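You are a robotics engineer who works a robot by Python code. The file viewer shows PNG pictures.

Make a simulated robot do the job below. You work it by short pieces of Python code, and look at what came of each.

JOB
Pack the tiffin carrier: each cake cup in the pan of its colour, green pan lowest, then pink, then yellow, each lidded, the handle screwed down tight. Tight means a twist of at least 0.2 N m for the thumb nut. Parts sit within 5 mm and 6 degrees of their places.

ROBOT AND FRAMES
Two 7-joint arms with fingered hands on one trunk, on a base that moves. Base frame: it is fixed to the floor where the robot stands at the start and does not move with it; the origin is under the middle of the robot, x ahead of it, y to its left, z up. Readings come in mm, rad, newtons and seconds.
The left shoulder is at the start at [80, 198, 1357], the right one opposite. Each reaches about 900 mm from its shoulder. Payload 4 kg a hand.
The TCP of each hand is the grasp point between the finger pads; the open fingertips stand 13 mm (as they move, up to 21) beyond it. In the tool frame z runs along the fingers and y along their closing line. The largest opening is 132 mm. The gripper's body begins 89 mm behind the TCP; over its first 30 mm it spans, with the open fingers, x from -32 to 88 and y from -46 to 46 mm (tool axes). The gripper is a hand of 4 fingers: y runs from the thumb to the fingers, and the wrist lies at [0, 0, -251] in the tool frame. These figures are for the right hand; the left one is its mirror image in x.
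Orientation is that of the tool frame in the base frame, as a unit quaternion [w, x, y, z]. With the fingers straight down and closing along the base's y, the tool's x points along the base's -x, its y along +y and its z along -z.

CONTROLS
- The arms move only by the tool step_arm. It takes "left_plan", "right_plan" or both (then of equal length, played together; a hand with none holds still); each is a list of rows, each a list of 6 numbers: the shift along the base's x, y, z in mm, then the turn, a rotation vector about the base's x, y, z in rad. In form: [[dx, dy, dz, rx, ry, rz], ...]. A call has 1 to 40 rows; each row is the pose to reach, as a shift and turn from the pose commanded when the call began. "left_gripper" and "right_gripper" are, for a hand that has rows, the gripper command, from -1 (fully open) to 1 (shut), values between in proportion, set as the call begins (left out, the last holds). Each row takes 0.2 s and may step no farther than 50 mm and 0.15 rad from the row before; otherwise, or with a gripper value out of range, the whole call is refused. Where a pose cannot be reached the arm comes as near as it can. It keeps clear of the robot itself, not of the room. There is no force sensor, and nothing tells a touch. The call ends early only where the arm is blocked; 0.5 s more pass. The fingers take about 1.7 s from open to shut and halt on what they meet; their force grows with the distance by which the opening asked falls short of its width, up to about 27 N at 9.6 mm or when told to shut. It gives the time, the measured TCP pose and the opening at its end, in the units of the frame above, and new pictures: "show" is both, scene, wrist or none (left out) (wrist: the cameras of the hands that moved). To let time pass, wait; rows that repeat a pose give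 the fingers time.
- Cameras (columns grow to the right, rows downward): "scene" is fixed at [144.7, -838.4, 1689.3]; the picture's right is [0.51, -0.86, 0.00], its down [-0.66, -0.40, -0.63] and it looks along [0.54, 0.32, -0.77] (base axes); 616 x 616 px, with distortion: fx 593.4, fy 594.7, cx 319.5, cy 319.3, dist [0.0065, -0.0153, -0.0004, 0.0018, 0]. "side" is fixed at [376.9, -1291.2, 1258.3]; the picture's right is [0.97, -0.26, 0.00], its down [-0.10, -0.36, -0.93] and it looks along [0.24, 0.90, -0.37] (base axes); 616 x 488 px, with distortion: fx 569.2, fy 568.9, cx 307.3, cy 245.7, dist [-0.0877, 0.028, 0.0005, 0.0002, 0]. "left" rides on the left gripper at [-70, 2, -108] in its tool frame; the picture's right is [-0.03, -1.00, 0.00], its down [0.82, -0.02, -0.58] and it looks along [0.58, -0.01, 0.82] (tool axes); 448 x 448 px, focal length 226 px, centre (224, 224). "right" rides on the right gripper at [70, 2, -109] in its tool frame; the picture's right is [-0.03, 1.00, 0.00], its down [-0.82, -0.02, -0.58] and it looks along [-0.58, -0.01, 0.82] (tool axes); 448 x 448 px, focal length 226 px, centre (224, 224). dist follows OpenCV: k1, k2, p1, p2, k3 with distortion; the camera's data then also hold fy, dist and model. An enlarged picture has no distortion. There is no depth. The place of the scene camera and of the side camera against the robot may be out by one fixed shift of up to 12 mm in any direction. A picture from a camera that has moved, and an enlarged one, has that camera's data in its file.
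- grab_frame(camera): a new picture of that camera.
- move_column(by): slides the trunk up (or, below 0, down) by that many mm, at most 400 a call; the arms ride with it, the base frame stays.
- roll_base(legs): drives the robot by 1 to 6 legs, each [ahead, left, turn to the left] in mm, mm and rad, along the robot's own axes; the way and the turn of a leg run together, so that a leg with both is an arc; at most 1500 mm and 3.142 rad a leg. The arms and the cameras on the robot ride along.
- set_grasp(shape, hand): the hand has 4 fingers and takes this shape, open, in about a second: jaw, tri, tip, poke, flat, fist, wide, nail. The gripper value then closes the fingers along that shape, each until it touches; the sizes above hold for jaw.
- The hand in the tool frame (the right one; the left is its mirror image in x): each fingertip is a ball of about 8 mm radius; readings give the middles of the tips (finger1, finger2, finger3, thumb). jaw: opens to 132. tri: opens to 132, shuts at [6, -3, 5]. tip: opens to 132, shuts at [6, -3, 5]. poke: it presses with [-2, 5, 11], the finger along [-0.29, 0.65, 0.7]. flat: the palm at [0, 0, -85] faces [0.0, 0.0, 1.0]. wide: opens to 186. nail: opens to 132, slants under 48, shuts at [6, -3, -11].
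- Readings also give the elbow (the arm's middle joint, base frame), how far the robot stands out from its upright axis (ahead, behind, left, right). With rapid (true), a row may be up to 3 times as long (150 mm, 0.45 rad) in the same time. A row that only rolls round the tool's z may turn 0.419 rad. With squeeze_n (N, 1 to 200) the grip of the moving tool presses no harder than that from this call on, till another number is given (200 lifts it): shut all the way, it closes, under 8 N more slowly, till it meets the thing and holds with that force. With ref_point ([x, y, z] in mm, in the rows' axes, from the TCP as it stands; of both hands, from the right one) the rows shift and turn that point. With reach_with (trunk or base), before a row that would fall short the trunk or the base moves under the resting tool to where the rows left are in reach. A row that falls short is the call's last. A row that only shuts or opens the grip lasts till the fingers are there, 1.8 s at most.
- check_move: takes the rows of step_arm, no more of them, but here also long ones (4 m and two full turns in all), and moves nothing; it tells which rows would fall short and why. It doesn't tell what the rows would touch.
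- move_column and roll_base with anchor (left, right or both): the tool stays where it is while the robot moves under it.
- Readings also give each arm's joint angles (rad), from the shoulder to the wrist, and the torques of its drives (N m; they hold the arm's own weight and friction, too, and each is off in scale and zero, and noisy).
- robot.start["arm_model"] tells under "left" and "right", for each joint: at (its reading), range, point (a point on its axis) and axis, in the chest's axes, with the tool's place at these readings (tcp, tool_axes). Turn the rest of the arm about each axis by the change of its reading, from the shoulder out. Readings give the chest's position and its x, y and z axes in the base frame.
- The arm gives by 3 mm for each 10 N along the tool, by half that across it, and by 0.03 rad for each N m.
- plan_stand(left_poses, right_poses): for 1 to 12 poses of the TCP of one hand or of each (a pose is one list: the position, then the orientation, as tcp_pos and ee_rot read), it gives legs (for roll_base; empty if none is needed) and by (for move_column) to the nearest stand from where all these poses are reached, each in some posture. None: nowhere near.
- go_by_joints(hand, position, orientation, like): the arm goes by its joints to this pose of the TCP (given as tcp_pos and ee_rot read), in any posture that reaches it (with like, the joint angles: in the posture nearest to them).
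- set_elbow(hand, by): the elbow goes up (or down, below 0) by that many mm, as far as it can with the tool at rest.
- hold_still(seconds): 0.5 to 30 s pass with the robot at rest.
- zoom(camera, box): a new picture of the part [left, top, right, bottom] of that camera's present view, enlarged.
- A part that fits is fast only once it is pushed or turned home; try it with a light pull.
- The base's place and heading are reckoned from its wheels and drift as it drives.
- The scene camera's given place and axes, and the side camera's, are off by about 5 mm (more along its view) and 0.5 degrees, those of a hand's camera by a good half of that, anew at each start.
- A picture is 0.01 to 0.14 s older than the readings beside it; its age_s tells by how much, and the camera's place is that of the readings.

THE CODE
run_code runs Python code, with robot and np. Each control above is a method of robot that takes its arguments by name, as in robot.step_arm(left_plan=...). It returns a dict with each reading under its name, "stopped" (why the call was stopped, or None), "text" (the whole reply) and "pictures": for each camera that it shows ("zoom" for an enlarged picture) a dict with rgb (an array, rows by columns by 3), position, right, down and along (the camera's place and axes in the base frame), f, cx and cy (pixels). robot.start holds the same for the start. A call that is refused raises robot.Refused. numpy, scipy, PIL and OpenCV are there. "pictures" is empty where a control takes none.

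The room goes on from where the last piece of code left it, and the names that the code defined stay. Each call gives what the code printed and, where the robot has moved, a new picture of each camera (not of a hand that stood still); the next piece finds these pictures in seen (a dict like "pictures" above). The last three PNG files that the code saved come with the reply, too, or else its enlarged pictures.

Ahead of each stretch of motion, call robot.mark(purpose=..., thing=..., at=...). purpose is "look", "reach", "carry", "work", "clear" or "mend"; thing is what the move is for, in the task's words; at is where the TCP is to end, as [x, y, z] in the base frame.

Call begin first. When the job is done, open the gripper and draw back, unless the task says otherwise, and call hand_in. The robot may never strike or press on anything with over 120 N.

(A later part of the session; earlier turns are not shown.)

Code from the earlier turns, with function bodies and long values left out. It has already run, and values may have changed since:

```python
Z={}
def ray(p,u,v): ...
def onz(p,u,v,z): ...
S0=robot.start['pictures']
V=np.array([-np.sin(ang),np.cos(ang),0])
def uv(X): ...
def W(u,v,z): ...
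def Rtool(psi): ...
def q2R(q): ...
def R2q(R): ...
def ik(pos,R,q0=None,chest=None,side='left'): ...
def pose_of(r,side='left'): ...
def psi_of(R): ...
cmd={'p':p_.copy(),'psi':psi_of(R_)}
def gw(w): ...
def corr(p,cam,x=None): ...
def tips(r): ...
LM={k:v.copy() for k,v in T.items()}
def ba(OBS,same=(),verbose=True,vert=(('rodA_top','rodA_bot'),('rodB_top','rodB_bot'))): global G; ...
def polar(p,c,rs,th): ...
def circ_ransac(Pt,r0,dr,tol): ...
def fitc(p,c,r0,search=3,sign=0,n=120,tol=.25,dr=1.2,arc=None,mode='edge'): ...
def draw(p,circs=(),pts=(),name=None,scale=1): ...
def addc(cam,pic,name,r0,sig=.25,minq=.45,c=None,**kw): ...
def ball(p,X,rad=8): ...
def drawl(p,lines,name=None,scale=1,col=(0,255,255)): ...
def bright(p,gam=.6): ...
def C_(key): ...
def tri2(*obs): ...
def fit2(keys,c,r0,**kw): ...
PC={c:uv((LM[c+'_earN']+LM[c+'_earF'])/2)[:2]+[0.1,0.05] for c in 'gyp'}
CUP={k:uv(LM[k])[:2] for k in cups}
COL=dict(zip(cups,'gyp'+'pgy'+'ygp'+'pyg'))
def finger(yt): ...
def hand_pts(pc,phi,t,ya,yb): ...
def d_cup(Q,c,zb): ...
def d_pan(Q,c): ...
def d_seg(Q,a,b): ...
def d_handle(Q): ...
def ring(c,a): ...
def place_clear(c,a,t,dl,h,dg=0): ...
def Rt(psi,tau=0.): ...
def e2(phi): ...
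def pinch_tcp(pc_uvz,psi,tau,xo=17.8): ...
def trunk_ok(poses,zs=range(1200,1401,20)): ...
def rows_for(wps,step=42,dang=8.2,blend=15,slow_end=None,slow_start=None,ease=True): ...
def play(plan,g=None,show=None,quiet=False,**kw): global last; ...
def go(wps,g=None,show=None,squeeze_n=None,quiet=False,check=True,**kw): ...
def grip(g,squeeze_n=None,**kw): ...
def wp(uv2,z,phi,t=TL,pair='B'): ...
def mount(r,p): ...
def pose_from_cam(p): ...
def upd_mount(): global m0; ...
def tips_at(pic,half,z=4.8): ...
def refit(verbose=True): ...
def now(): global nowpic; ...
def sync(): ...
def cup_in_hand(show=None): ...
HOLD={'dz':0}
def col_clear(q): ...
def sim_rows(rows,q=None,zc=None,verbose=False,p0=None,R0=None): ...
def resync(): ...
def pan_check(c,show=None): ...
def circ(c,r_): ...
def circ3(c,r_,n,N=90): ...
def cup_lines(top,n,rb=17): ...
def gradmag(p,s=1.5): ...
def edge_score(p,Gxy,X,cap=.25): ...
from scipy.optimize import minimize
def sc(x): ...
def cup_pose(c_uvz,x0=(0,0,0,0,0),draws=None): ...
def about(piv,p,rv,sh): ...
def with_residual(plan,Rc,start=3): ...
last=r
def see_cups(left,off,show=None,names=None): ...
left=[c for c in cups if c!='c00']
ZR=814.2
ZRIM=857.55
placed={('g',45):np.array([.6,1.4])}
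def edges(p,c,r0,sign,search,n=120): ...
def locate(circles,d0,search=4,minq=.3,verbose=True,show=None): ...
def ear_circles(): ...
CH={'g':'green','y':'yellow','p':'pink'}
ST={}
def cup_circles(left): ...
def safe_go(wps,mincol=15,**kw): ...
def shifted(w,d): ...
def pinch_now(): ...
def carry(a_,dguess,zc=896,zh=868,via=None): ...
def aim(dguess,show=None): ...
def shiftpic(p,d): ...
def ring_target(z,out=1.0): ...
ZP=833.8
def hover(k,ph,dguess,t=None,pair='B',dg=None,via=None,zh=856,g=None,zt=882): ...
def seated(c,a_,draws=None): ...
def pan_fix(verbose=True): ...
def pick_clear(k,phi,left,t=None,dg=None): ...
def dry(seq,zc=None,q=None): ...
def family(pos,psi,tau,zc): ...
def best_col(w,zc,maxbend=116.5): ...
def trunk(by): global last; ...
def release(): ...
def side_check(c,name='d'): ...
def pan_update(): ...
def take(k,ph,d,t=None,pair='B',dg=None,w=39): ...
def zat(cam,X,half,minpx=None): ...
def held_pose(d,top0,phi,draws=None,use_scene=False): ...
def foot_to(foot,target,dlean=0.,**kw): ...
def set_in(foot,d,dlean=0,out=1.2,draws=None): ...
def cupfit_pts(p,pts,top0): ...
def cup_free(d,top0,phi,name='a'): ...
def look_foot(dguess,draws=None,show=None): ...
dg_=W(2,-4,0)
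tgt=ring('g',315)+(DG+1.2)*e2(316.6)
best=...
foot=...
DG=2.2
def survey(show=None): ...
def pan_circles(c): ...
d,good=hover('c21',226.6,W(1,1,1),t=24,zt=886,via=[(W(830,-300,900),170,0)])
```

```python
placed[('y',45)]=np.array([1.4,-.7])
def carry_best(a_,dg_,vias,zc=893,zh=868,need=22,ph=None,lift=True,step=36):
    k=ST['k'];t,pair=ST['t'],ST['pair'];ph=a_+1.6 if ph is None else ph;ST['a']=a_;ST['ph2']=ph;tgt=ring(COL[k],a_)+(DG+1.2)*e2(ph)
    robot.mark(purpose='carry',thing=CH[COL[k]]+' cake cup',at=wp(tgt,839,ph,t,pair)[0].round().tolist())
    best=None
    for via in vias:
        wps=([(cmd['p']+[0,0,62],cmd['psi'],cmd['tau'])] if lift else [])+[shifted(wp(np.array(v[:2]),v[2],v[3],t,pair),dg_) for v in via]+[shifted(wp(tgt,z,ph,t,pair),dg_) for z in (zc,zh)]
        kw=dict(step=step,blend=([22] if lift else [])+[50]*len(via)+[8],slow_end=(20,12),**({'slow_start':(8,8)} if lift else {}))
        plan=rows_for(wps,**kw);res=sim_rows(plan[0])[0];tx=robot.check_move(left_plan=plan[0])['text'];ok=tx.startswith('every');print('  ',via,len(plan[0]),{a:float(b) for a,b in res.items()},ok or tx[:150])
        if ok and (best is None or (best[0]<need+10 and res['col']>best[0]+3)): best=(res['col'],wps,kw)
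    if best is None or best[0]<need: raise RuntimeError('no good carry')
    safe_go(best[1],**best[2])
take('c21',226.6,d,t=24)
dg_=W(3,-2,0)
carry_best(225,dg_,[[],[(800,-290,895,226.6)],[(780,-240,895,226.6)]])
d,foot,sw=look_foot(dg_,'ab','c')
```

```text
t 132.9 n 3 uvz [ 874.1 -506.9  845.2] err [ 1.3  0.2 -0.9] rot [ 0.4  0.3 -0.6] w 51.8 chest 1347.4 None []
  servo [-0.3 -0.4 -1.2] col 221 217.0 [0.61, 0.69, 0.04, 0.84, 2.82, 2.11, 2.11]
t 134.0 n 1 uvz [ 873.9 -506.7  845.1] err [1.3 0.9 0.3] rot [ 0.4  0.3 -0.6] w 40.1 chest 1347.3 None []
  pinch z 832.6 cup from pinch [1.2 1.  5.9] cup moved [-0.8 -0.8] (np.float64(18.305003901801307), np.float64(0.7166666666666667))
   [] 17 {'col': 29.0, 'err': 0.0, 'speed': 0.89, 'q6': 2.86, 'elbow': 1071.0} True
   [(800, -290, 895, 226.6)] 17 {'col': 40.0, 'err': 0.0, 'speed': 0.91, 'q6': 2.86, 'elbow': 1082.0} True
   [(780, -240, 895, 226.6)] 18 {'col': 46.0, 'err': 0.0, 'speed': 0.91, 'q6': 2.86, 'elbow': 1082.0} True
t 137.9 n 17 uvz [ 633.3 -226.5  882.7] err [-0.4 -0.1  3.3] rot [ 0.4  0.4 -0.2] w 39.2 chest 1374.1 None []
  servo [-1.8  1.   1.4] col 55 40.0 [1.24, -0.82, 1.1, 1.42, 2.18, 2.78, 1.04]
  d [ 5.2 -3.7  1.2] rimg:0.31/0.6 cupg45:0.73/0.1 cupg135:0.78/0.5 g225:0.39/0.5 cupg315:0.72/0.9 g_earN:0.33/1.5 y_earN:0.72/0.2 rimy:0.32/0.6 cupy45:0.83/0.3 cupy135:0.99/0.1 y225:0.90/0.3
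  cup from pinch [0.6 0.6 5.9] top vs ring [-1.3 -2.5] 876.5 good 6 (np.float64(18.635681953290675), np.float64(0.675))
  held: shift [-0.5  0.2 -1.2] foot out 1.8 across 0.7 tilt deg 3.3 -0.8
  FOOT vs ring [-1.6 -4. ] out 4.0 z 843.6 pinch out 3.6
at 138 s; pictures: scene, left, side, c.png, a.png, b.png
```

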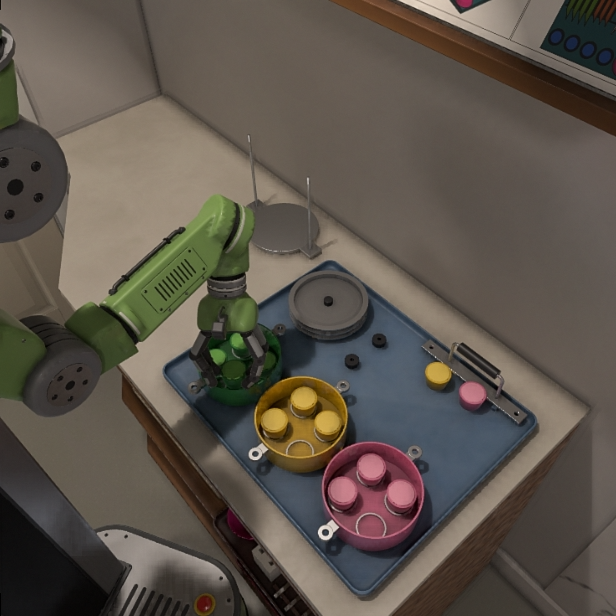

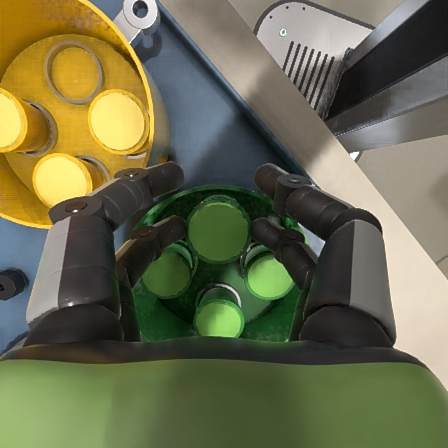

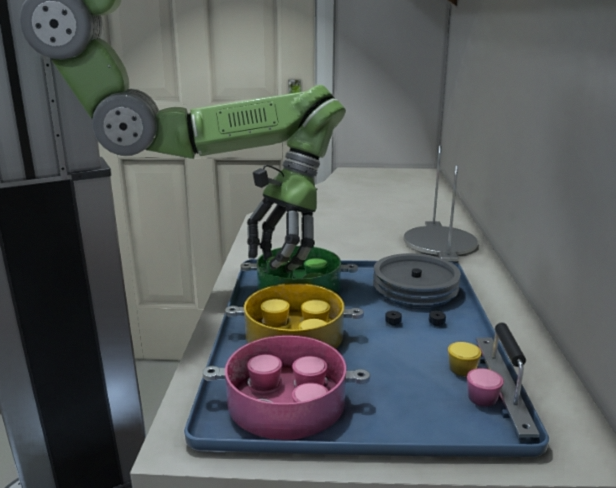

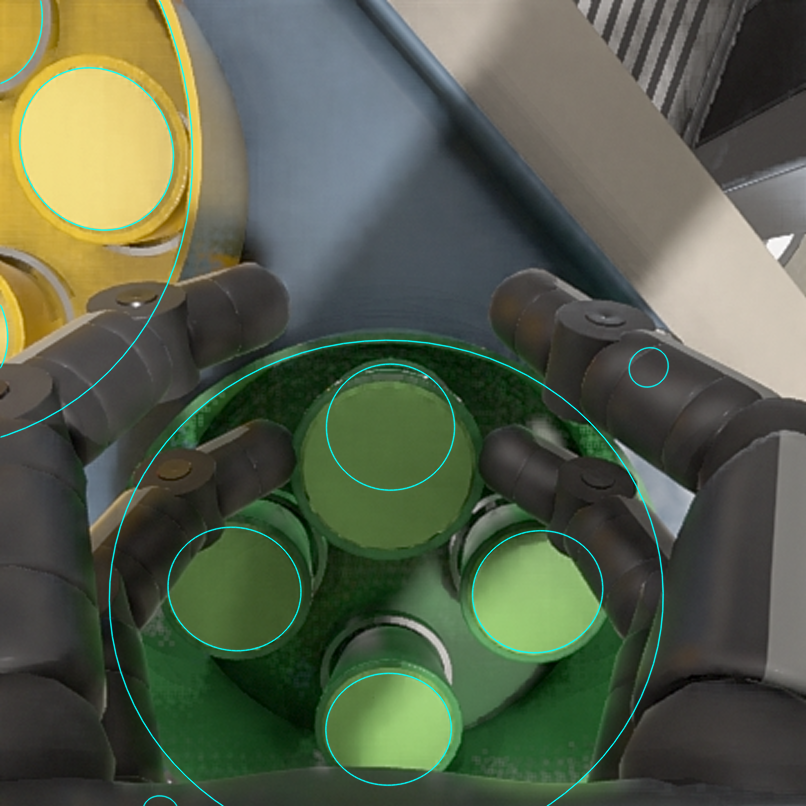

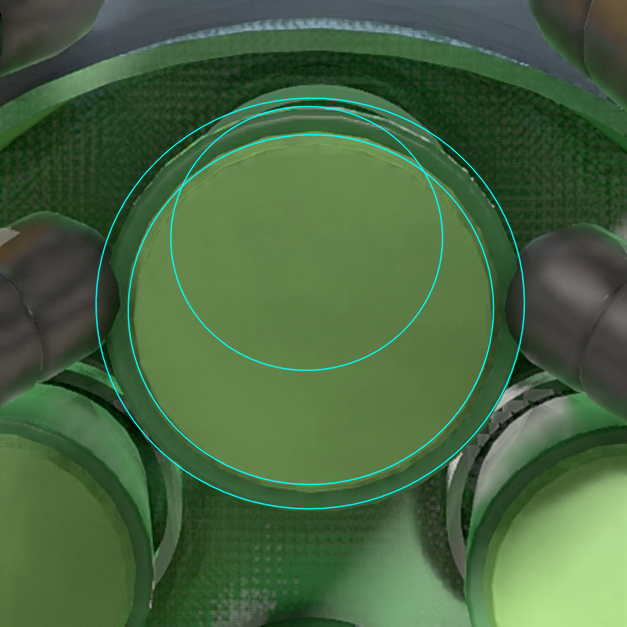

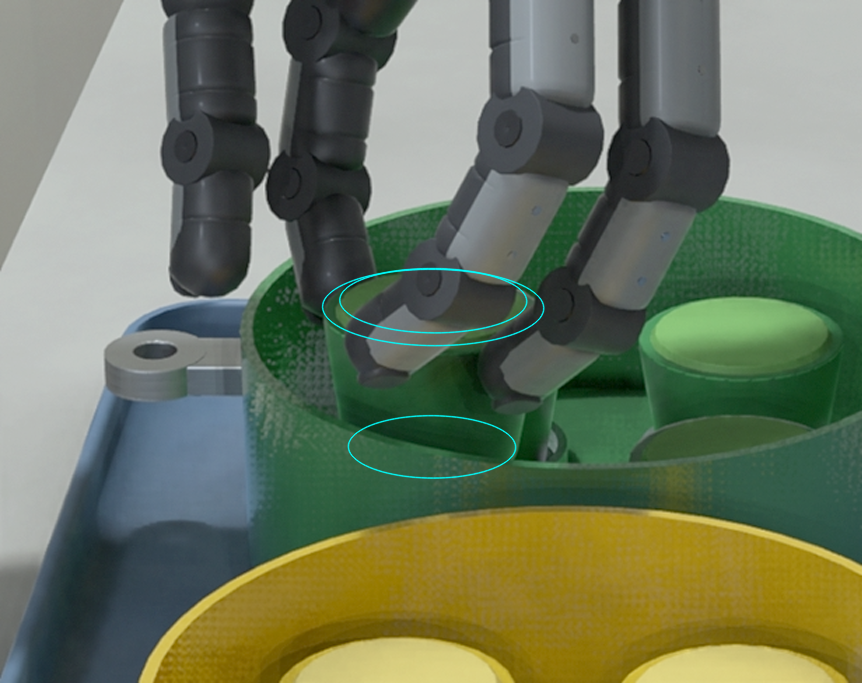

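```python
def held3(d,top0,phi,draws=None):
    ps=[shiftpic(corr(zat('left',top0-d,32),'left'),d),corr(zat('scene',top0-[0,0,10],30),'scene'),corr(zat('side',top0-[0,0,10],30),'side')];wt=[1.5,1.3,.3]
    def model(x):
        n=W(x[3]/31.7,x[4]/31.7,1);n/=np.linalg.norm(n);return top0+W(*x[:3]),n
    def sil(p,top,n):
        v=top-p['position'];s=np.cross(v,n);s/=np.linalg.norm(s);t=np.linspace(.25,.9,25)[:,None]
        return [top-n*(1.4+30.3*t)+sg*s*(22.1-5.0*t) for sg in (1,-1)]
    def footarc(p,top,n,half):
        c=top-31.4*n;v=p['position']-c;v-=n*(v@n);v/=np.linalg.norm(v);s=np.cross(n,v);th=np.radians(np.linspace(-half,half,40))
        return c+17*(np.outer(np.cos(th),v)+np.outer(np.sin(th),s))
    Gs=[[gradmag(p,s) for p in ps] for s in (2.5,1.3)];res=[]
    def sc(x,G_):
        top,n=model(x);L=[circ3(top,18.6,n),circ3(top-1.4*n,22.1,n)];tot=0
        for i,(p,g) in enumerate(zip(ps,G_)):
            s=edge_score(p,g,L[0],.15)+edge_score(p,g,L[1],.15)
            if i: s+=.6*edge_score(p,g,footarc(p,top,n,70),.15)+.3*sum(edge_score(p,g,l,.15) for l in sil(p,top,n))
            tot+=wt[i]*s
        return -tot
    for z in (-3,-1.5,0):
        for tl in (-2,0,2):
            ray_=top0-ps[0]['position'];x=np.r_[uv(ray_/ray_[2]*z),tl*e2(phi)]
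            for G_ in Gs:
                b=minimize(sc,x,args=(G_,),method='Nelder-Mead',options=dict(xatol=.04,fatol=2e-4,initial_simplex=x+np.vstack([np.zeros(5),np.eye(5)*.6])));x=b.x
            res.append((b.fun,x))
    f,x=min(res,key=lambda s:s[0]);top,n=model(x)
    if draws:
        for p,nm in zip(ps,draws): drawl(bright(p,.6),cup_lines(top,n),nm,1.4)
    rg0=[*ring(COL[ST['k']],ST['a']),0];print('  3-cam fit: top',uv(top)-rg0,'foot',uv(top-31.7*n)-rg0,round(f,3));return top,top-31.7*n
top,foot=held3(d,ST['top'],226.6,'abc');print(ST['pc'][2],last['left_fingertips'])
```

```text
3-cam fit: top [ -1.   -1.8 873.6] foot [ -0.7  -0.4 842. ] -1.171
870.5737855853956 [[-18.2, 27.4, 4.5], [18.6, 27.4, 5.8], [17.7, -27.5, 4.8], [-18.2, -27.0, 4.7]]
at 138 s; pictures: a.png, b.png, c.png
```

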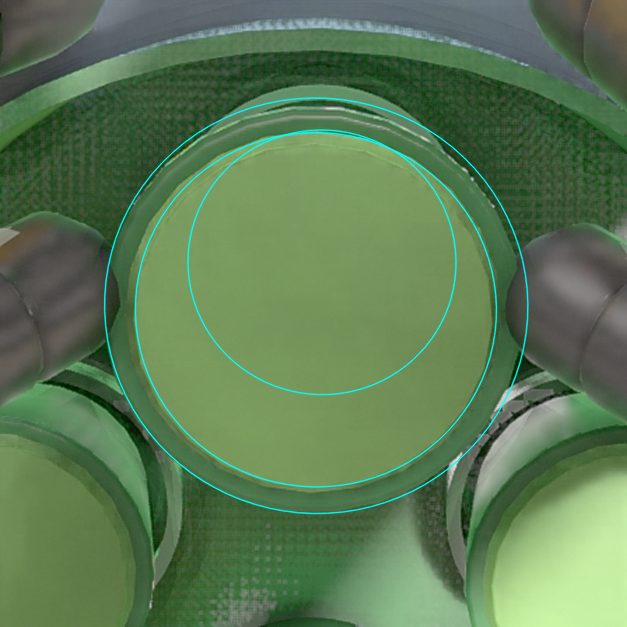

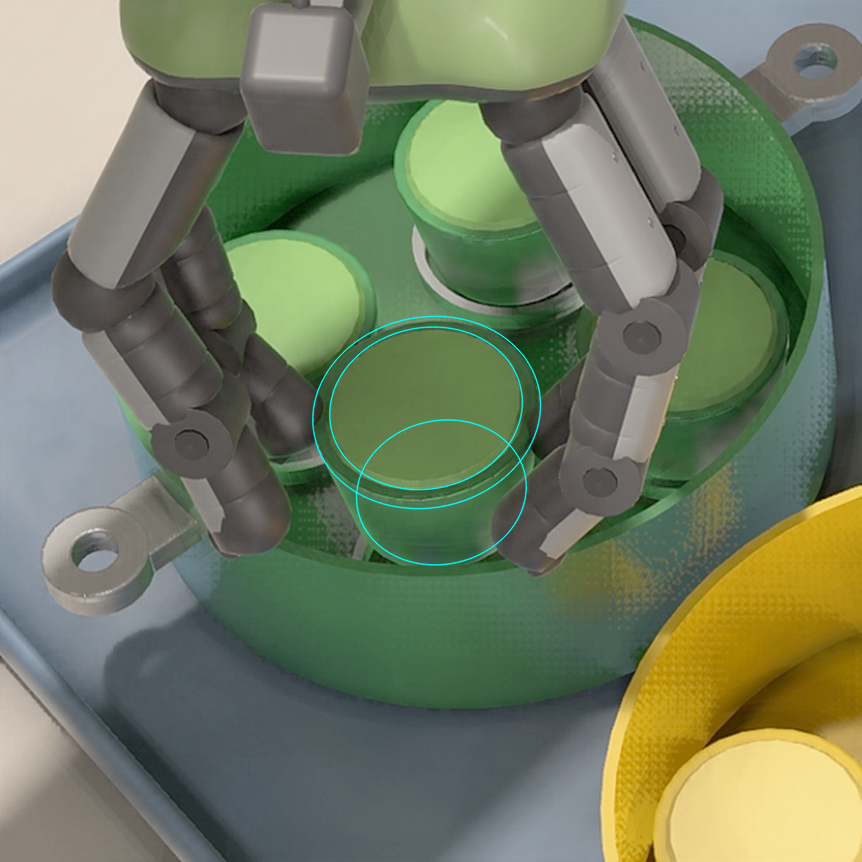

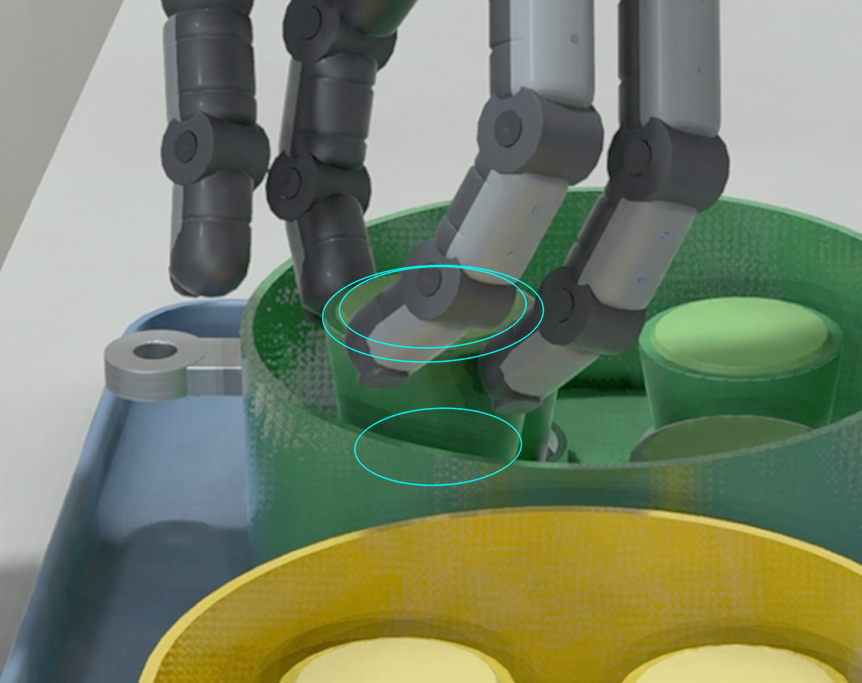

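```python
HOLD['dz']=top[2]-ST['pc'][2]
def look_foot(dguess,draws=None,show=None):
    d,good=aim(dguess,show);top,foot=held3(d,ST['top'],ST['ph2'],draws)
    foot[:2]=(foot[:2]+top[:2])/2;HOLD['dz']=top[2]-ST['pc'][2]
    rg0=ring(COL[ST['k']],ST['a']);e=uv(foot)[:2]-rg0;print('  FOOT vs ring',e,'out',round(e@e2(ST['ph2']),1),'z',foot[2].round(1),'pinch out',round((uv(ST['pc'])[:2]-rg0)@e2(ST['ph2']),1));ST['foot']=foot
    return d,foot,0
foot[:2]=(foot[:2]+top[:2])/2
d=set_in(foot,d,-2,out=0.8,draws='ab');pan_update();survey()
```

```text
t 139.1 n 4 uvz [ 633.6 -227.9  855.4] err [ 2.2 -2.1  1.3] rot [ 0.4  0.6 -0.2] w 40.1 chest 1374.0 None []
  servo [-0.1 -2.  -0.5] col 55 53.0 [1.22, -0.73, 0.91, 1.51, 2.28, 2.64, 1.17]
  d [ 5.6 -2.8  1.3] rimg:0.30/1.0 cupg135:0.68/0.4 g225:0.38/0.4 cupg315:0.72/0.2 g_earN:0.46/0.7 cupy45:0.83/0.4 cupy135:1.00/0.1 y225:0.79/0.3
  cup from pinch [1.9 1.9 3.1] top vs ring [-0.1 -2.5] 846.9 good 6 (np.float64(18.622936564247222), np.float64(0.9833333333333333))
  3-cam fit: top [ -0.5  -2.5 847.6] foot [ -0.   -2.  815.9] -1.154
  FOOT vs ring [-0.3 -2.2] out 1.8 z 815.9 pinch out 4.6
t 140.0 n 2 uvz [ 635.1 -224.4  850.8] err [4.1 1.8 1.9] rot [ 0.4  0.6 -0.2] w 40.1 chest 1374.0 None []
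  d [ 4.4 -3.3  0.6] rimg:0.37/0.4 cupg135:0.66/0.3 cupg315:0.62/0.2 g_earN:0.47/0.3 cupy45:0.75/0.4 cupy135:0.99/0.2 y225:0.72/0.4
  cup from pinch [1.7 1.8 3.7] top vs ring [ 0.  -0.2] 843.6 good 7 (np.float64(18.537298113087626), np.float64(0.975))
  3-cam fit: top [  0.4  -0.1 843.4] foot [ -1.1   0.3 811.8] -1.148
  FOOT vs ring [-0.3  0.1] out 0.1 z 811.8 pinch out 2.7
  released [34.2, 33.9, -34.2, -34.4]
  ears moved {'g_earN': [0.1, -0.2], 'g_earF': [0.3, 0.1], 'y_earN': [-0.3, -0.1], 'y_earF': [-0.0, 0.1], 'p_earN': [-0.0, -0.0], 'p_earF': [-0.0, -0.0]}
   y 45 [ 1.4 -0.6] 18.59 1.0;   p 45 [-1.3 -0.7] 18.62 1.0;   y 135 [-1.2  0.2] 18.57 1.0;   p 135 [0.3 1.1] 18.62 1.0;   y 315 [ 0.1 -0.8] 18.59 1.0;   p 315 [ 1.7 -0.1] 18.62 1.0;   g 225 [-0.7  0.5] 18.54 0.85;
at 142 s; pictures: scene, left, side, a.png, b.png
```

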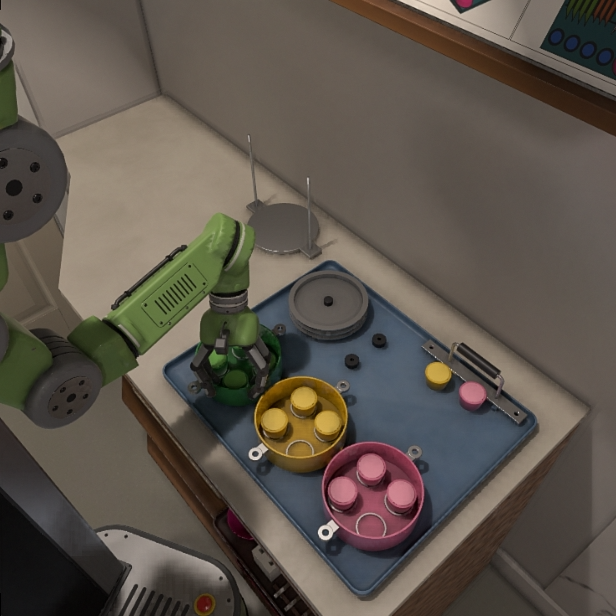

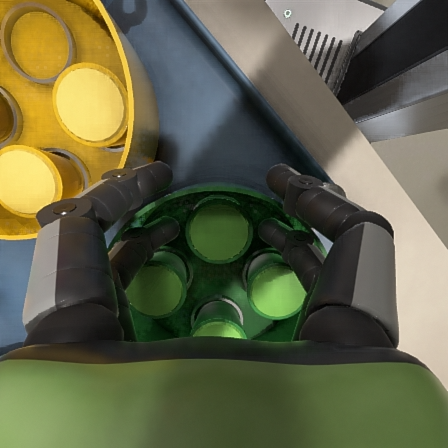

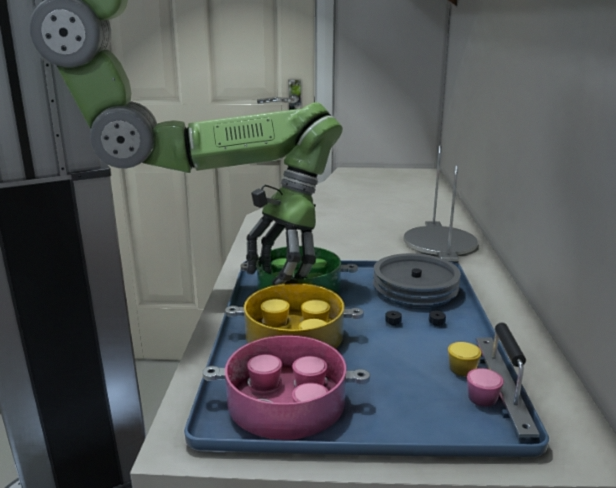

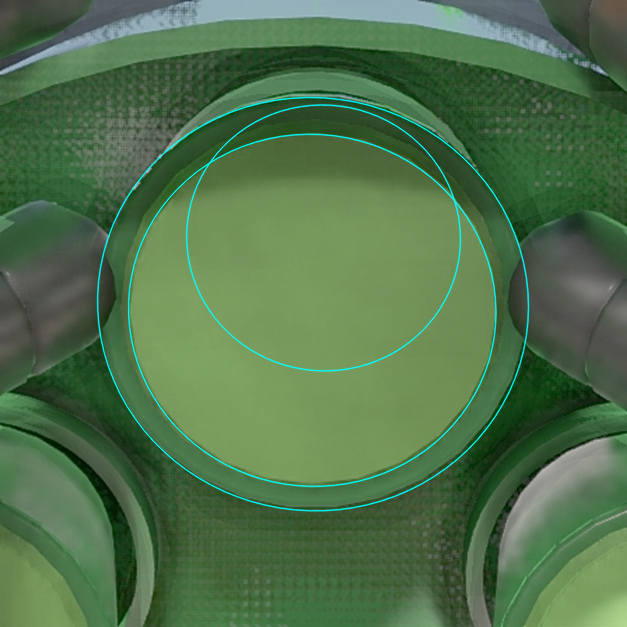

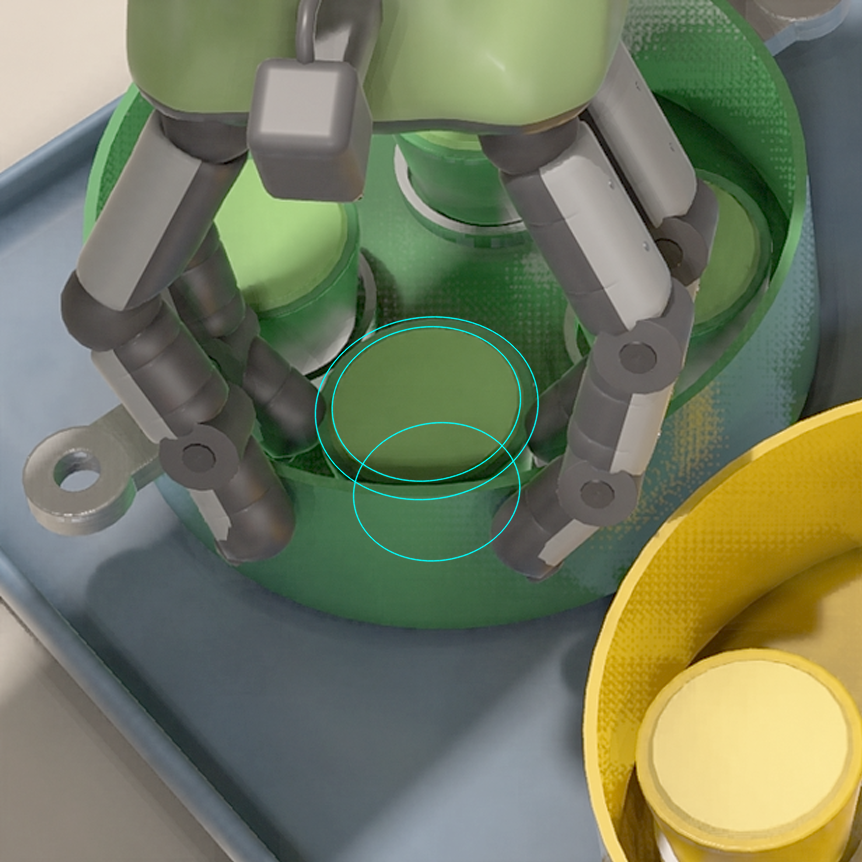

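```python
sc_=corr(S0['scene'],'scene');sd_=corr(S0['side'],'side')
p=corr(Z['s1'],'scene');print([uv(onz(p,*px,804)) for px in [(3,50),(300,272),(612,497)]])
p=corr(Z['s2'],'scene');print([uv(onz(p,*px,804)) for px in [(258,3),(613,262)]])
p=corr(Z['d1'],'side');print([uv(onz(p,*px,804)) for px in [(305,118),(440,325),(555,485)]])
def onv(p,px,v):
    o,d=ray(p,*px);return uv(o+d*(v-o@V)/(d@V))
print('housing at c21 hover',onv(sd_,(548,165),-440),'wrist',uv(wp(CUP['c21'],856,226.6,24)[0]-251.4*Rt(226.6,24)[:,2]))
print('housing at c01 hover',onv(sd_,(545,165),-430),'wrist',uv(wp(CUP['c01'],856,136.6,25)[0]-251.4*Rt(136.6,25)[:,2]))
for f,t in ((150,20),(155,20),(158,22),(150,22)):
    w=wp(CUP['c12'],ZP,f,t);print(f,t,pick_clear('c12',f,left,t),uv(w[0]-251.4*Rt(f,t)[:,2]),[(zc,best_col(w,zc)) for zc in (1270,1290,1310)])
```

```text
[array([1062.3,  463.1,  804. ]), array([1066.3,  169.5,  804. ]), array([1073.9,  -81.5,  804. ])]
[array([1079.4, -342.5,  804. ]), array([1084., -527.,  804.])]
[array([1062.6,  711.3,  804. ]), array([1067.3,  152.2,  804. ]), array([1075.2, -101. ,  804. ])]
housing at c21 hover [ 989.9 -440.  1098.2] wrist [ 945.  -428.7 1097.1]
housing at c01 hover [ 990.  -430.  1095.7] wrist [ 947.9 -426.  1095.5]
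150 20 13.5 [ 983.3 -462.1 1080.4] [(1270, 266), (1290, 265), (1310, 281)]
155 20 10.1 [ 986.2 -456.7 1080.4] [(1270, 265), (1290, 263), (1310, 281)]
158 22 7.7 [ 995.6 -456.5 1077.8] [(1270, 270), (1290, 281), (1310, 'far')]
150 22 13.0 [ 990.7 -466.4 1077.8] [(1270, 271), (1290, 281), (1310, 'far')]
at 142 s; pictures: none, as the robot has not moved
```

```python
def hover_trunk(k,ph,t,zc,dg_,via=None,zh=858):
    c=CUP[k]+DG*e2(ph);drop=last['chest position'][2]-zc
    robot.mark(purpose='reach',thing=CH[COL[k]]+' cake cup',at=wp(c,ZP,ph,t)[0].round().tolist())
    safe_go([(cmd['p']+[0,0,44],cmd['psi'],cmd['tau'])]+(via or [])+[shifted(wp(c,zh+drop,ph,t),dg_)],blend=[14]+[50]*len(via or []),slow_start=(10,8))
    pz=pinch_now()+dg_;print('  above cup',uv(pz)-[*CUP[k],0])
    if np.linalg.norm(uv(pz)[:2]-c)>5: raise RuntimeError('off')
    trunk(zh-pz[2])
    return locate(cup_circles(left)+ear_circles()+[('h1',LM['h1'],4.0,1)],dg_,show='c')
d,good=hover_trunk('c12',152,22,1285,W(.5,0,0),via=[wp(np.array([780,-270]),895,200,22)]);print(good,uv(pinch_now()+d)-[*CUP['c12'],0]);survey()
```

```text
t 145.6 n 14 uvz [ 908.1 -419.6  955.9] err [ 1.6 -0.8 -2. ] rot [ 0.3 -0.1 -0.2] w 52.6 chest 1374.7 None []
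  servo [ 0.4  0.9 -2.9] col 245 41.0 [0.6, 0.88, 0.32, 0.32, 2.16, 2.46, 0.57]
  above cup [ -1.6   1.9 944.1]
  trunk 1291.2 None [  0.6  -0.5 -86.3] [-698.0, 142.0]
  d [ 1.2 -0.5 -0.7] c12:0.72/0.6 c22:0.77/0.3 h1:0.43/0.8
1 [ -0.3   1.  857. ]
   g 45 [-0.1  1.2] 18.57 0.99;   y 45 [ 1.4 -0.6] 18.59 1.0;   p 45 [-1.3 -0.7] 18.63 1.0;   y 135 [-1.3  0. ] 18.69 0.83;   p 135 [0.3 1.1] 18.62 1.0;   g 135 [-0.3 -0.1] 18.53 1.0;   y 315 [-0.  -0.9] 18.68 0.89;   p 315 [ 1.7 -0.1] 18.62 1.0;   g 315 [ 0.3 -0.9] 18.56 0.98;   g 225 [-0.7  0.5] 18.55 0.91;
at 147 s; pictures: scene, right, left, side, c.png
```

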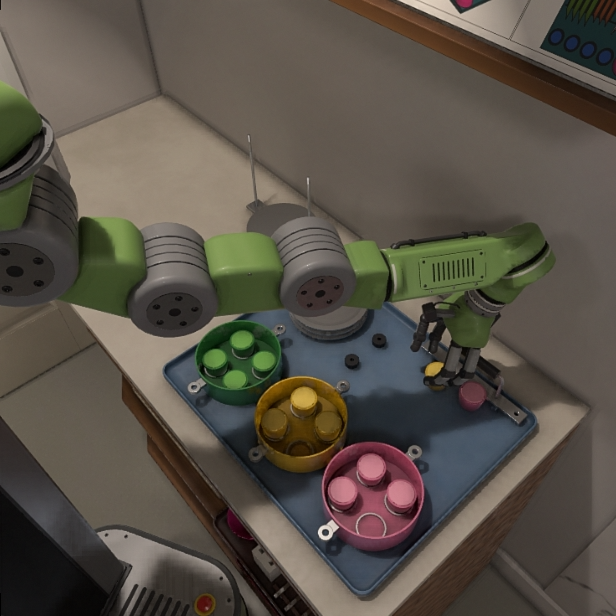

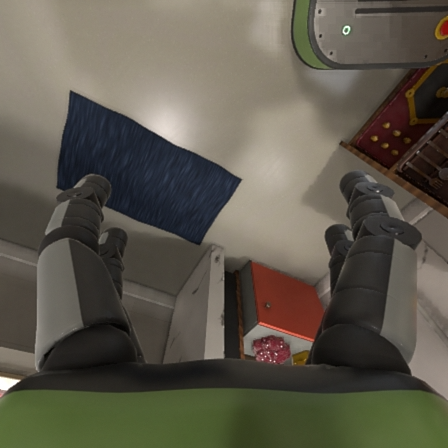

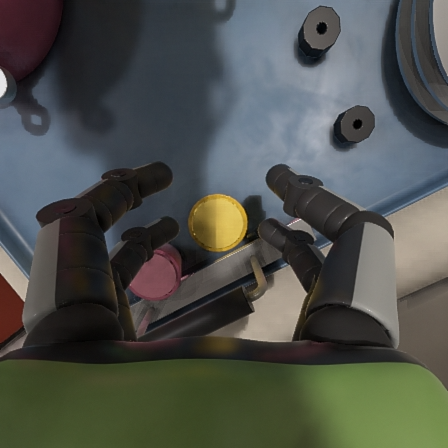

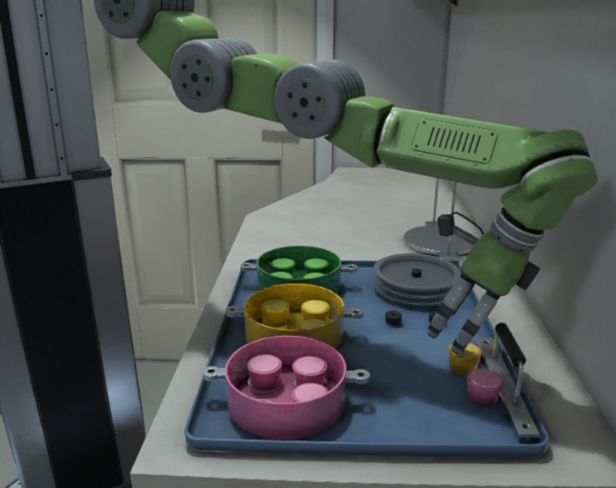

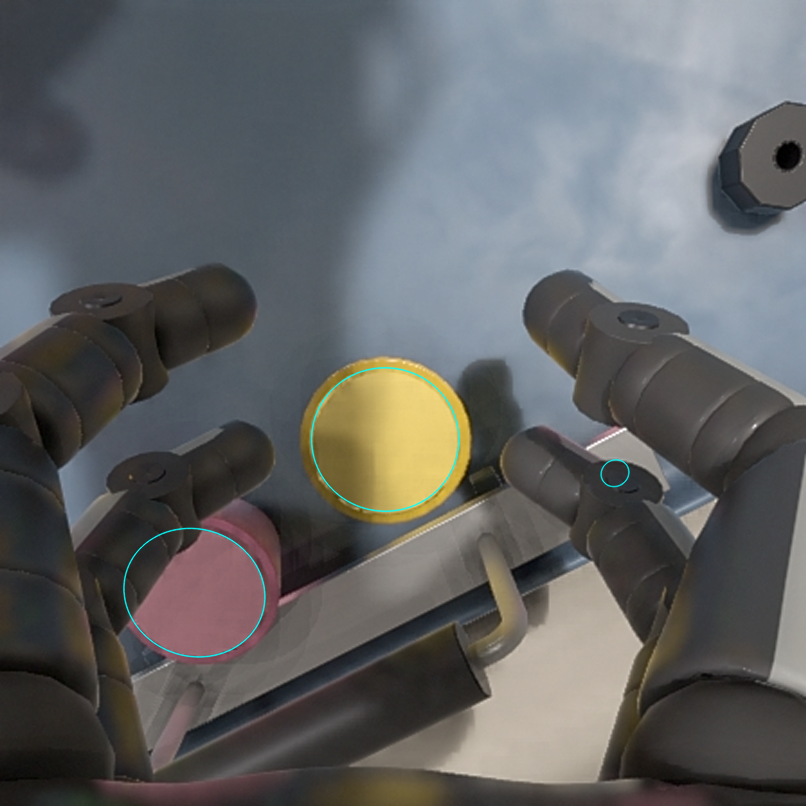

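```python
take('c12',152,d,t=22)
robot.mark(purpose='carry',thing='yellow cake cup',at=wp(ring('y',225),839,226.6,22)[0].round().tolist())
trunk(78)
dg_=W(4.5,-.5,1)
carry_best(225,dg_,[[],[(780,-420,897,200)],[(760,-440,895,215)]],lift=False,zc=892)
d,foot,sw=look_foot(dg_,'ab','c')
```

```text
t 148.3 n 3 uvz [ 907.3 -419.8  845.8] err [ 1.5 -1.5  0.3] rot [ 0.6 -0.3 -0.4] w 52.6 chest 1291.2 None []
  servo [ 0.8 -1.3  0.6] col 251 245.0 [0.6, 0.94, 0.19, 0.33, 2.26, 2.32, 0.67]
t 149.4 n 1 uvz [ 907.  -419.8  845.8] err [ 0.4 -0.2 -0.2] rot [ 0.5 -0.1 -0.4] w 39.5 chest 1291.2 None []
  pinch z 834.2 cup from pinch [ 2.5 -1.8  4.2] cup moved [ 1.  -2.1] (np.float64(18.948665717382273), np.float64(0.7083333333333334))
  trunk 1362.4 None [ 0.5  0.9 77.9] [-776.0, 64.0]
   [] 13 {'col': 32.0, 'err': 0.0, 'speed': 1.12, 'q6': 2.86, 'elbow': 1052.0} True
   [(780, -420, 897, 200)] 13 {'col': 33.0, 'err': 0.0, 'speed': 1.1, 'q6': 2.84, 'elbow': 1052.0} True
   [(760, -440, 895, 215)] 14 {'col': 33.0, 'err': 0.0, 'speed': 0.97, 'q6': 2.78, 'elbow': 1052.0} True
t 154.5 n 13 uvz [ 635.7 -393.   879.1] err [-1.9 -1.3  1.2] rot [ 0.3  0.2 -0.3] w 39.2 chest 1376.8 None []
  servo [-2.7 -1.1  1. ] col 19 32.0 [0.61, -0.63, 0.88, 1.52, 2.61, 2.4, 2.0]
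  d [ 5.3 -0.3 -0.4] rimy:0.31/0.7 cupy45:0.79/0.1 cupy135:0.68/0.4 y225:0.53/0.3 cupy315:0.58/0.1 rimp:0.30/0.7 cupp45:0.78/0.4 cupp135:1.00/0.2 p225:0.33/0.9
  cup from pinch [1.6 2.  4.2] top vs ring [-2.7 -1.3] 871.8 good 6 (np.float64(18.73566322306914), np.float64(0.7083333333333334))
  3-cam fit: top [ -2.2  -0.9 869.8] foot [ -1.3   1.2 838.1] -1.181
  FOOT vs ring [-1.7  0.1] out 1.1 z 838.1 pinch out 5.4
at 155 s; pictures: scene, right, left, side, c.png, a.png, b.png
```

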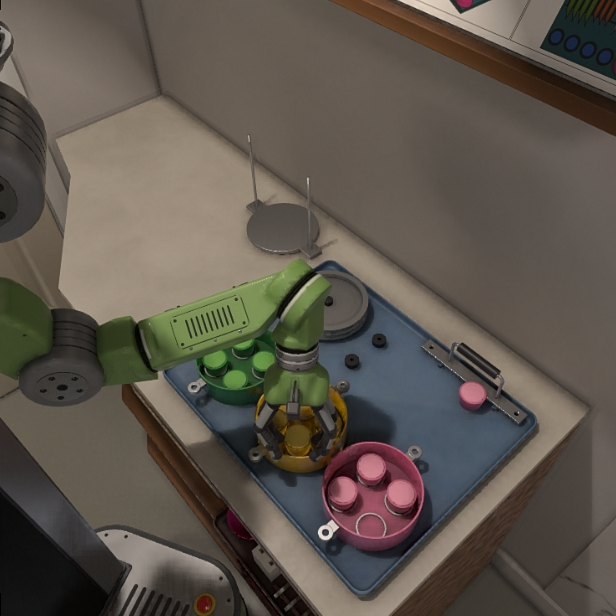

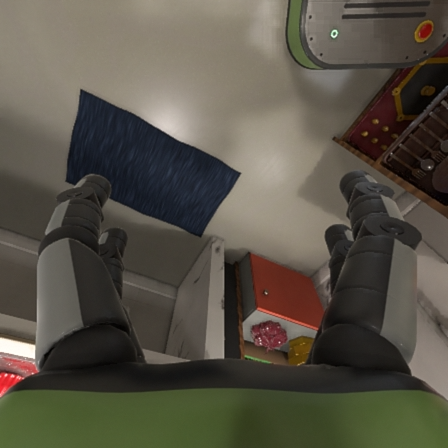

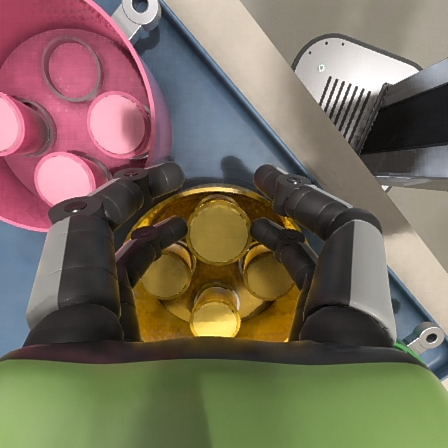

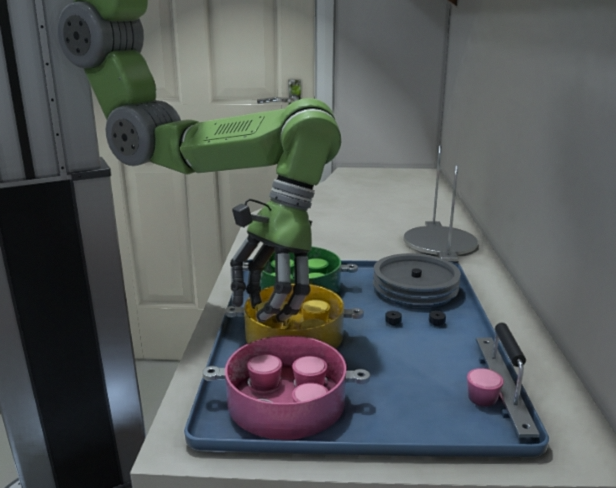

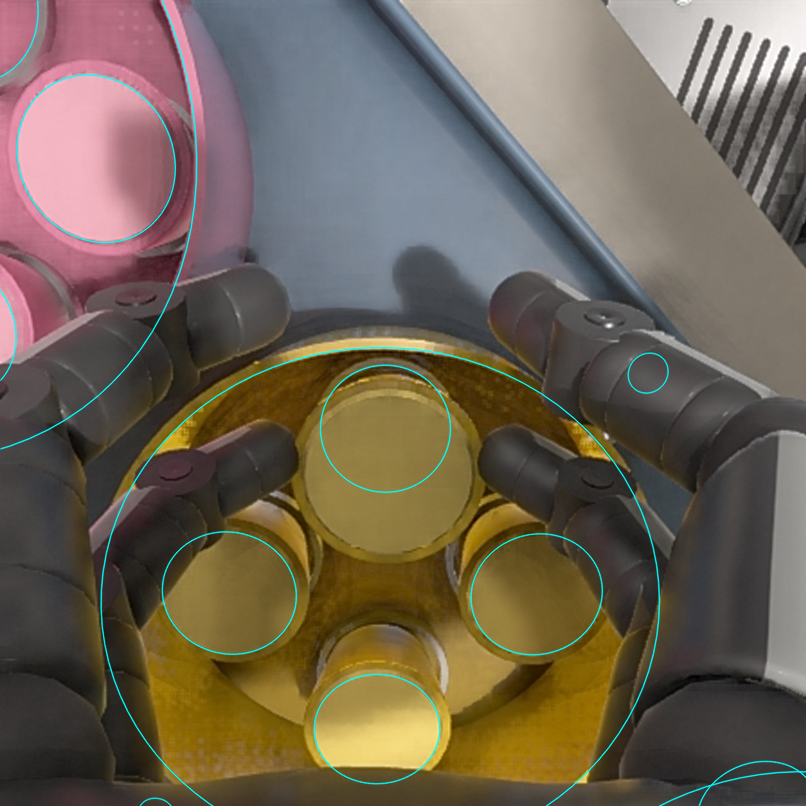

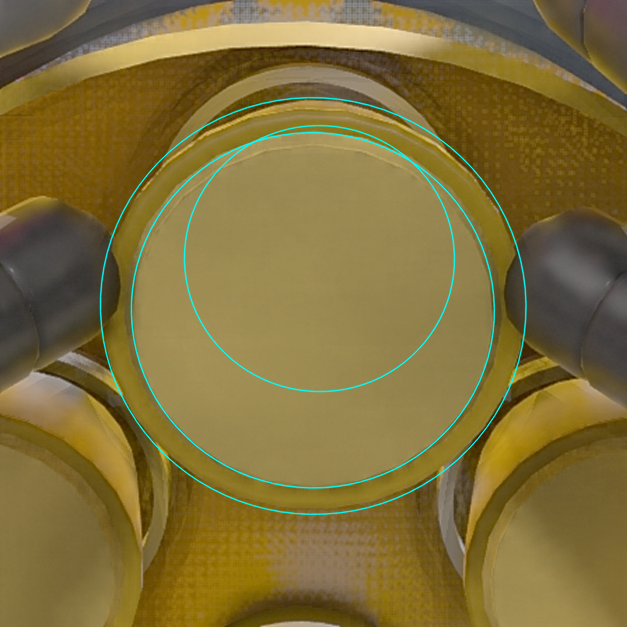

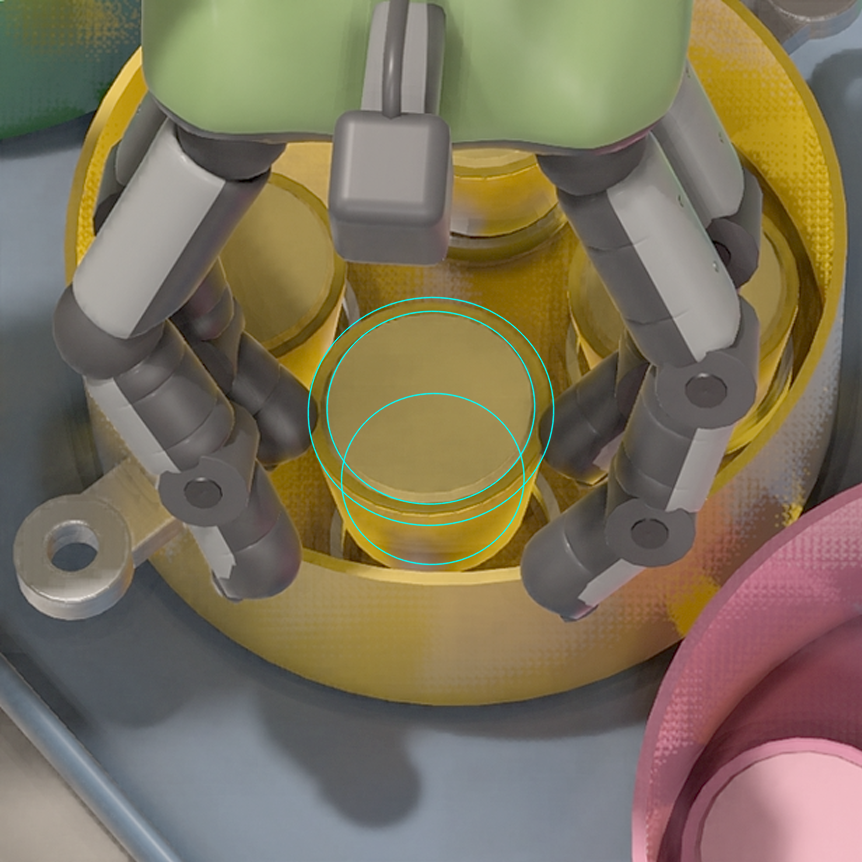

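```python
def look_foot(dguess,draws=None,show=None):
    d,good=aim(dguess,show);top,foot=held3(d,ST['top'],ST['ph2'],draws)
    foot[:2]=top[:2]+W(*(.5*e2(ST['ph2'])),0)[:2];HOLD['dz']=top[2]-ST['pc'][2]
    rg0=ring(COL[ST['k']],ST['a']);e=uv(foot)[:2]-rg0;print('  FOOT vs ring',e,'out',round(e@e2(ST['ph2']),1),'z',foot[2].round(1),'pinch out',round((uv(ST['pc'])[:2]-rg0)@e2(ST['ph2']),1));ST['foot']=foot
    return d,foot,0
foot=W(*(ring('y',225)+[-2.5,-1.2]),838.5)
d=set_in(foot,d,0,out=0.8,draws='ab');pan_update();survey()
```

```text
t 155.5 n 3 uvz [ 638.5 -392.8  855.5] err [ 1.6 -0.6 -0.7] rot [ 0.3  0.2 -0.3] w 39.7 chest 1376.8 None []
  servo [ 0.7 -0.9 -2. ] col 24 20.0 [0.61, -0.59, 0.81, 1.5, 2.66, 2.32, 2.03]
  d [4.5 0.5 1.4] rimy:0.28/0.4 cupy135:0.64/0.2 y225:0.44/0.3 cupy315:0.66/0.2 y_earN:0.37/0.8 cupp45:0.88/0.3 cupp135:1.00/0.2
  cup from pinch [2.9 3.  2.2] top vs ring [0.4 0.2] 846.9 good 6 (np.float64(18.538423842445294), np.float64(0.8916666666666667))
  3-cam fit: top [ -0.2  -0.9 848.1] foot [ -0.5   2.1 816.6] -1.14
  FOOT vs ring [-0.5 -1.2] out 1.3 z 816.6 pinch out 3.7
t 156.1 n 1 uvz [ 639.1 -391.9  849.4] err [1.6 0.6 0.5] rot [ 0.3  0.2 -0.3] w 40.0 chest 1376.8 None []
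  servo [0.4 0.8 1.9] col 25 24.0 [0.61, -0.58, 0.79, 1.49, 2.67, 2.3, 2.04]
  d [ 4.9 -0.1 -0.1] rimy:0.27/0.8 cupy135:0.64/0.4 y225:0.49/0.6 cupy315:0.66/0.1 y_earN:0.47/0.2 cupp45:0.88/0.5 cupp135:1.00/0.2
  cup from pinch [2.7 2.9 3.4] top vs ring [1.1 0.9] 843.1 good 5 (np.float64(18.370040269524388), np.float64(0.9666666666666667))
  3-cam fit: top [  1.    0.8 843.8] foot [ -0.2  -1.  812.2] -1.13
  FOOT vs ring [0.6 0.4] out -0.7 z 812.2 pinch out 2.6
  released [33.9, 31.2, -31.6, -33.9]
  ears moved {'g_earN': [-0.1, 0.1], 'y_earN': [0.2, -0.3], 'y_earF': [0.0, -0.3], 'p_earN': [-0.0, -0.0], 'p_earF': [-0.0, -0.0]}
   p 45 [-1.3 -0.7] 18.62 1.0;   p 135 [0.3 1.1] 18.62 1.0;   p 315 [ 1.7 -0.1] 18.62 1.0;   g 315 [ 0.3 -0.9] 18.55 0.98;   g 225 [-0.7  0.5] 18.54 0.92;   y 225 [1.3 1.8] 18.58 0.97;
at 157 s; pictures: scene, left, side, a.png, b.png
```

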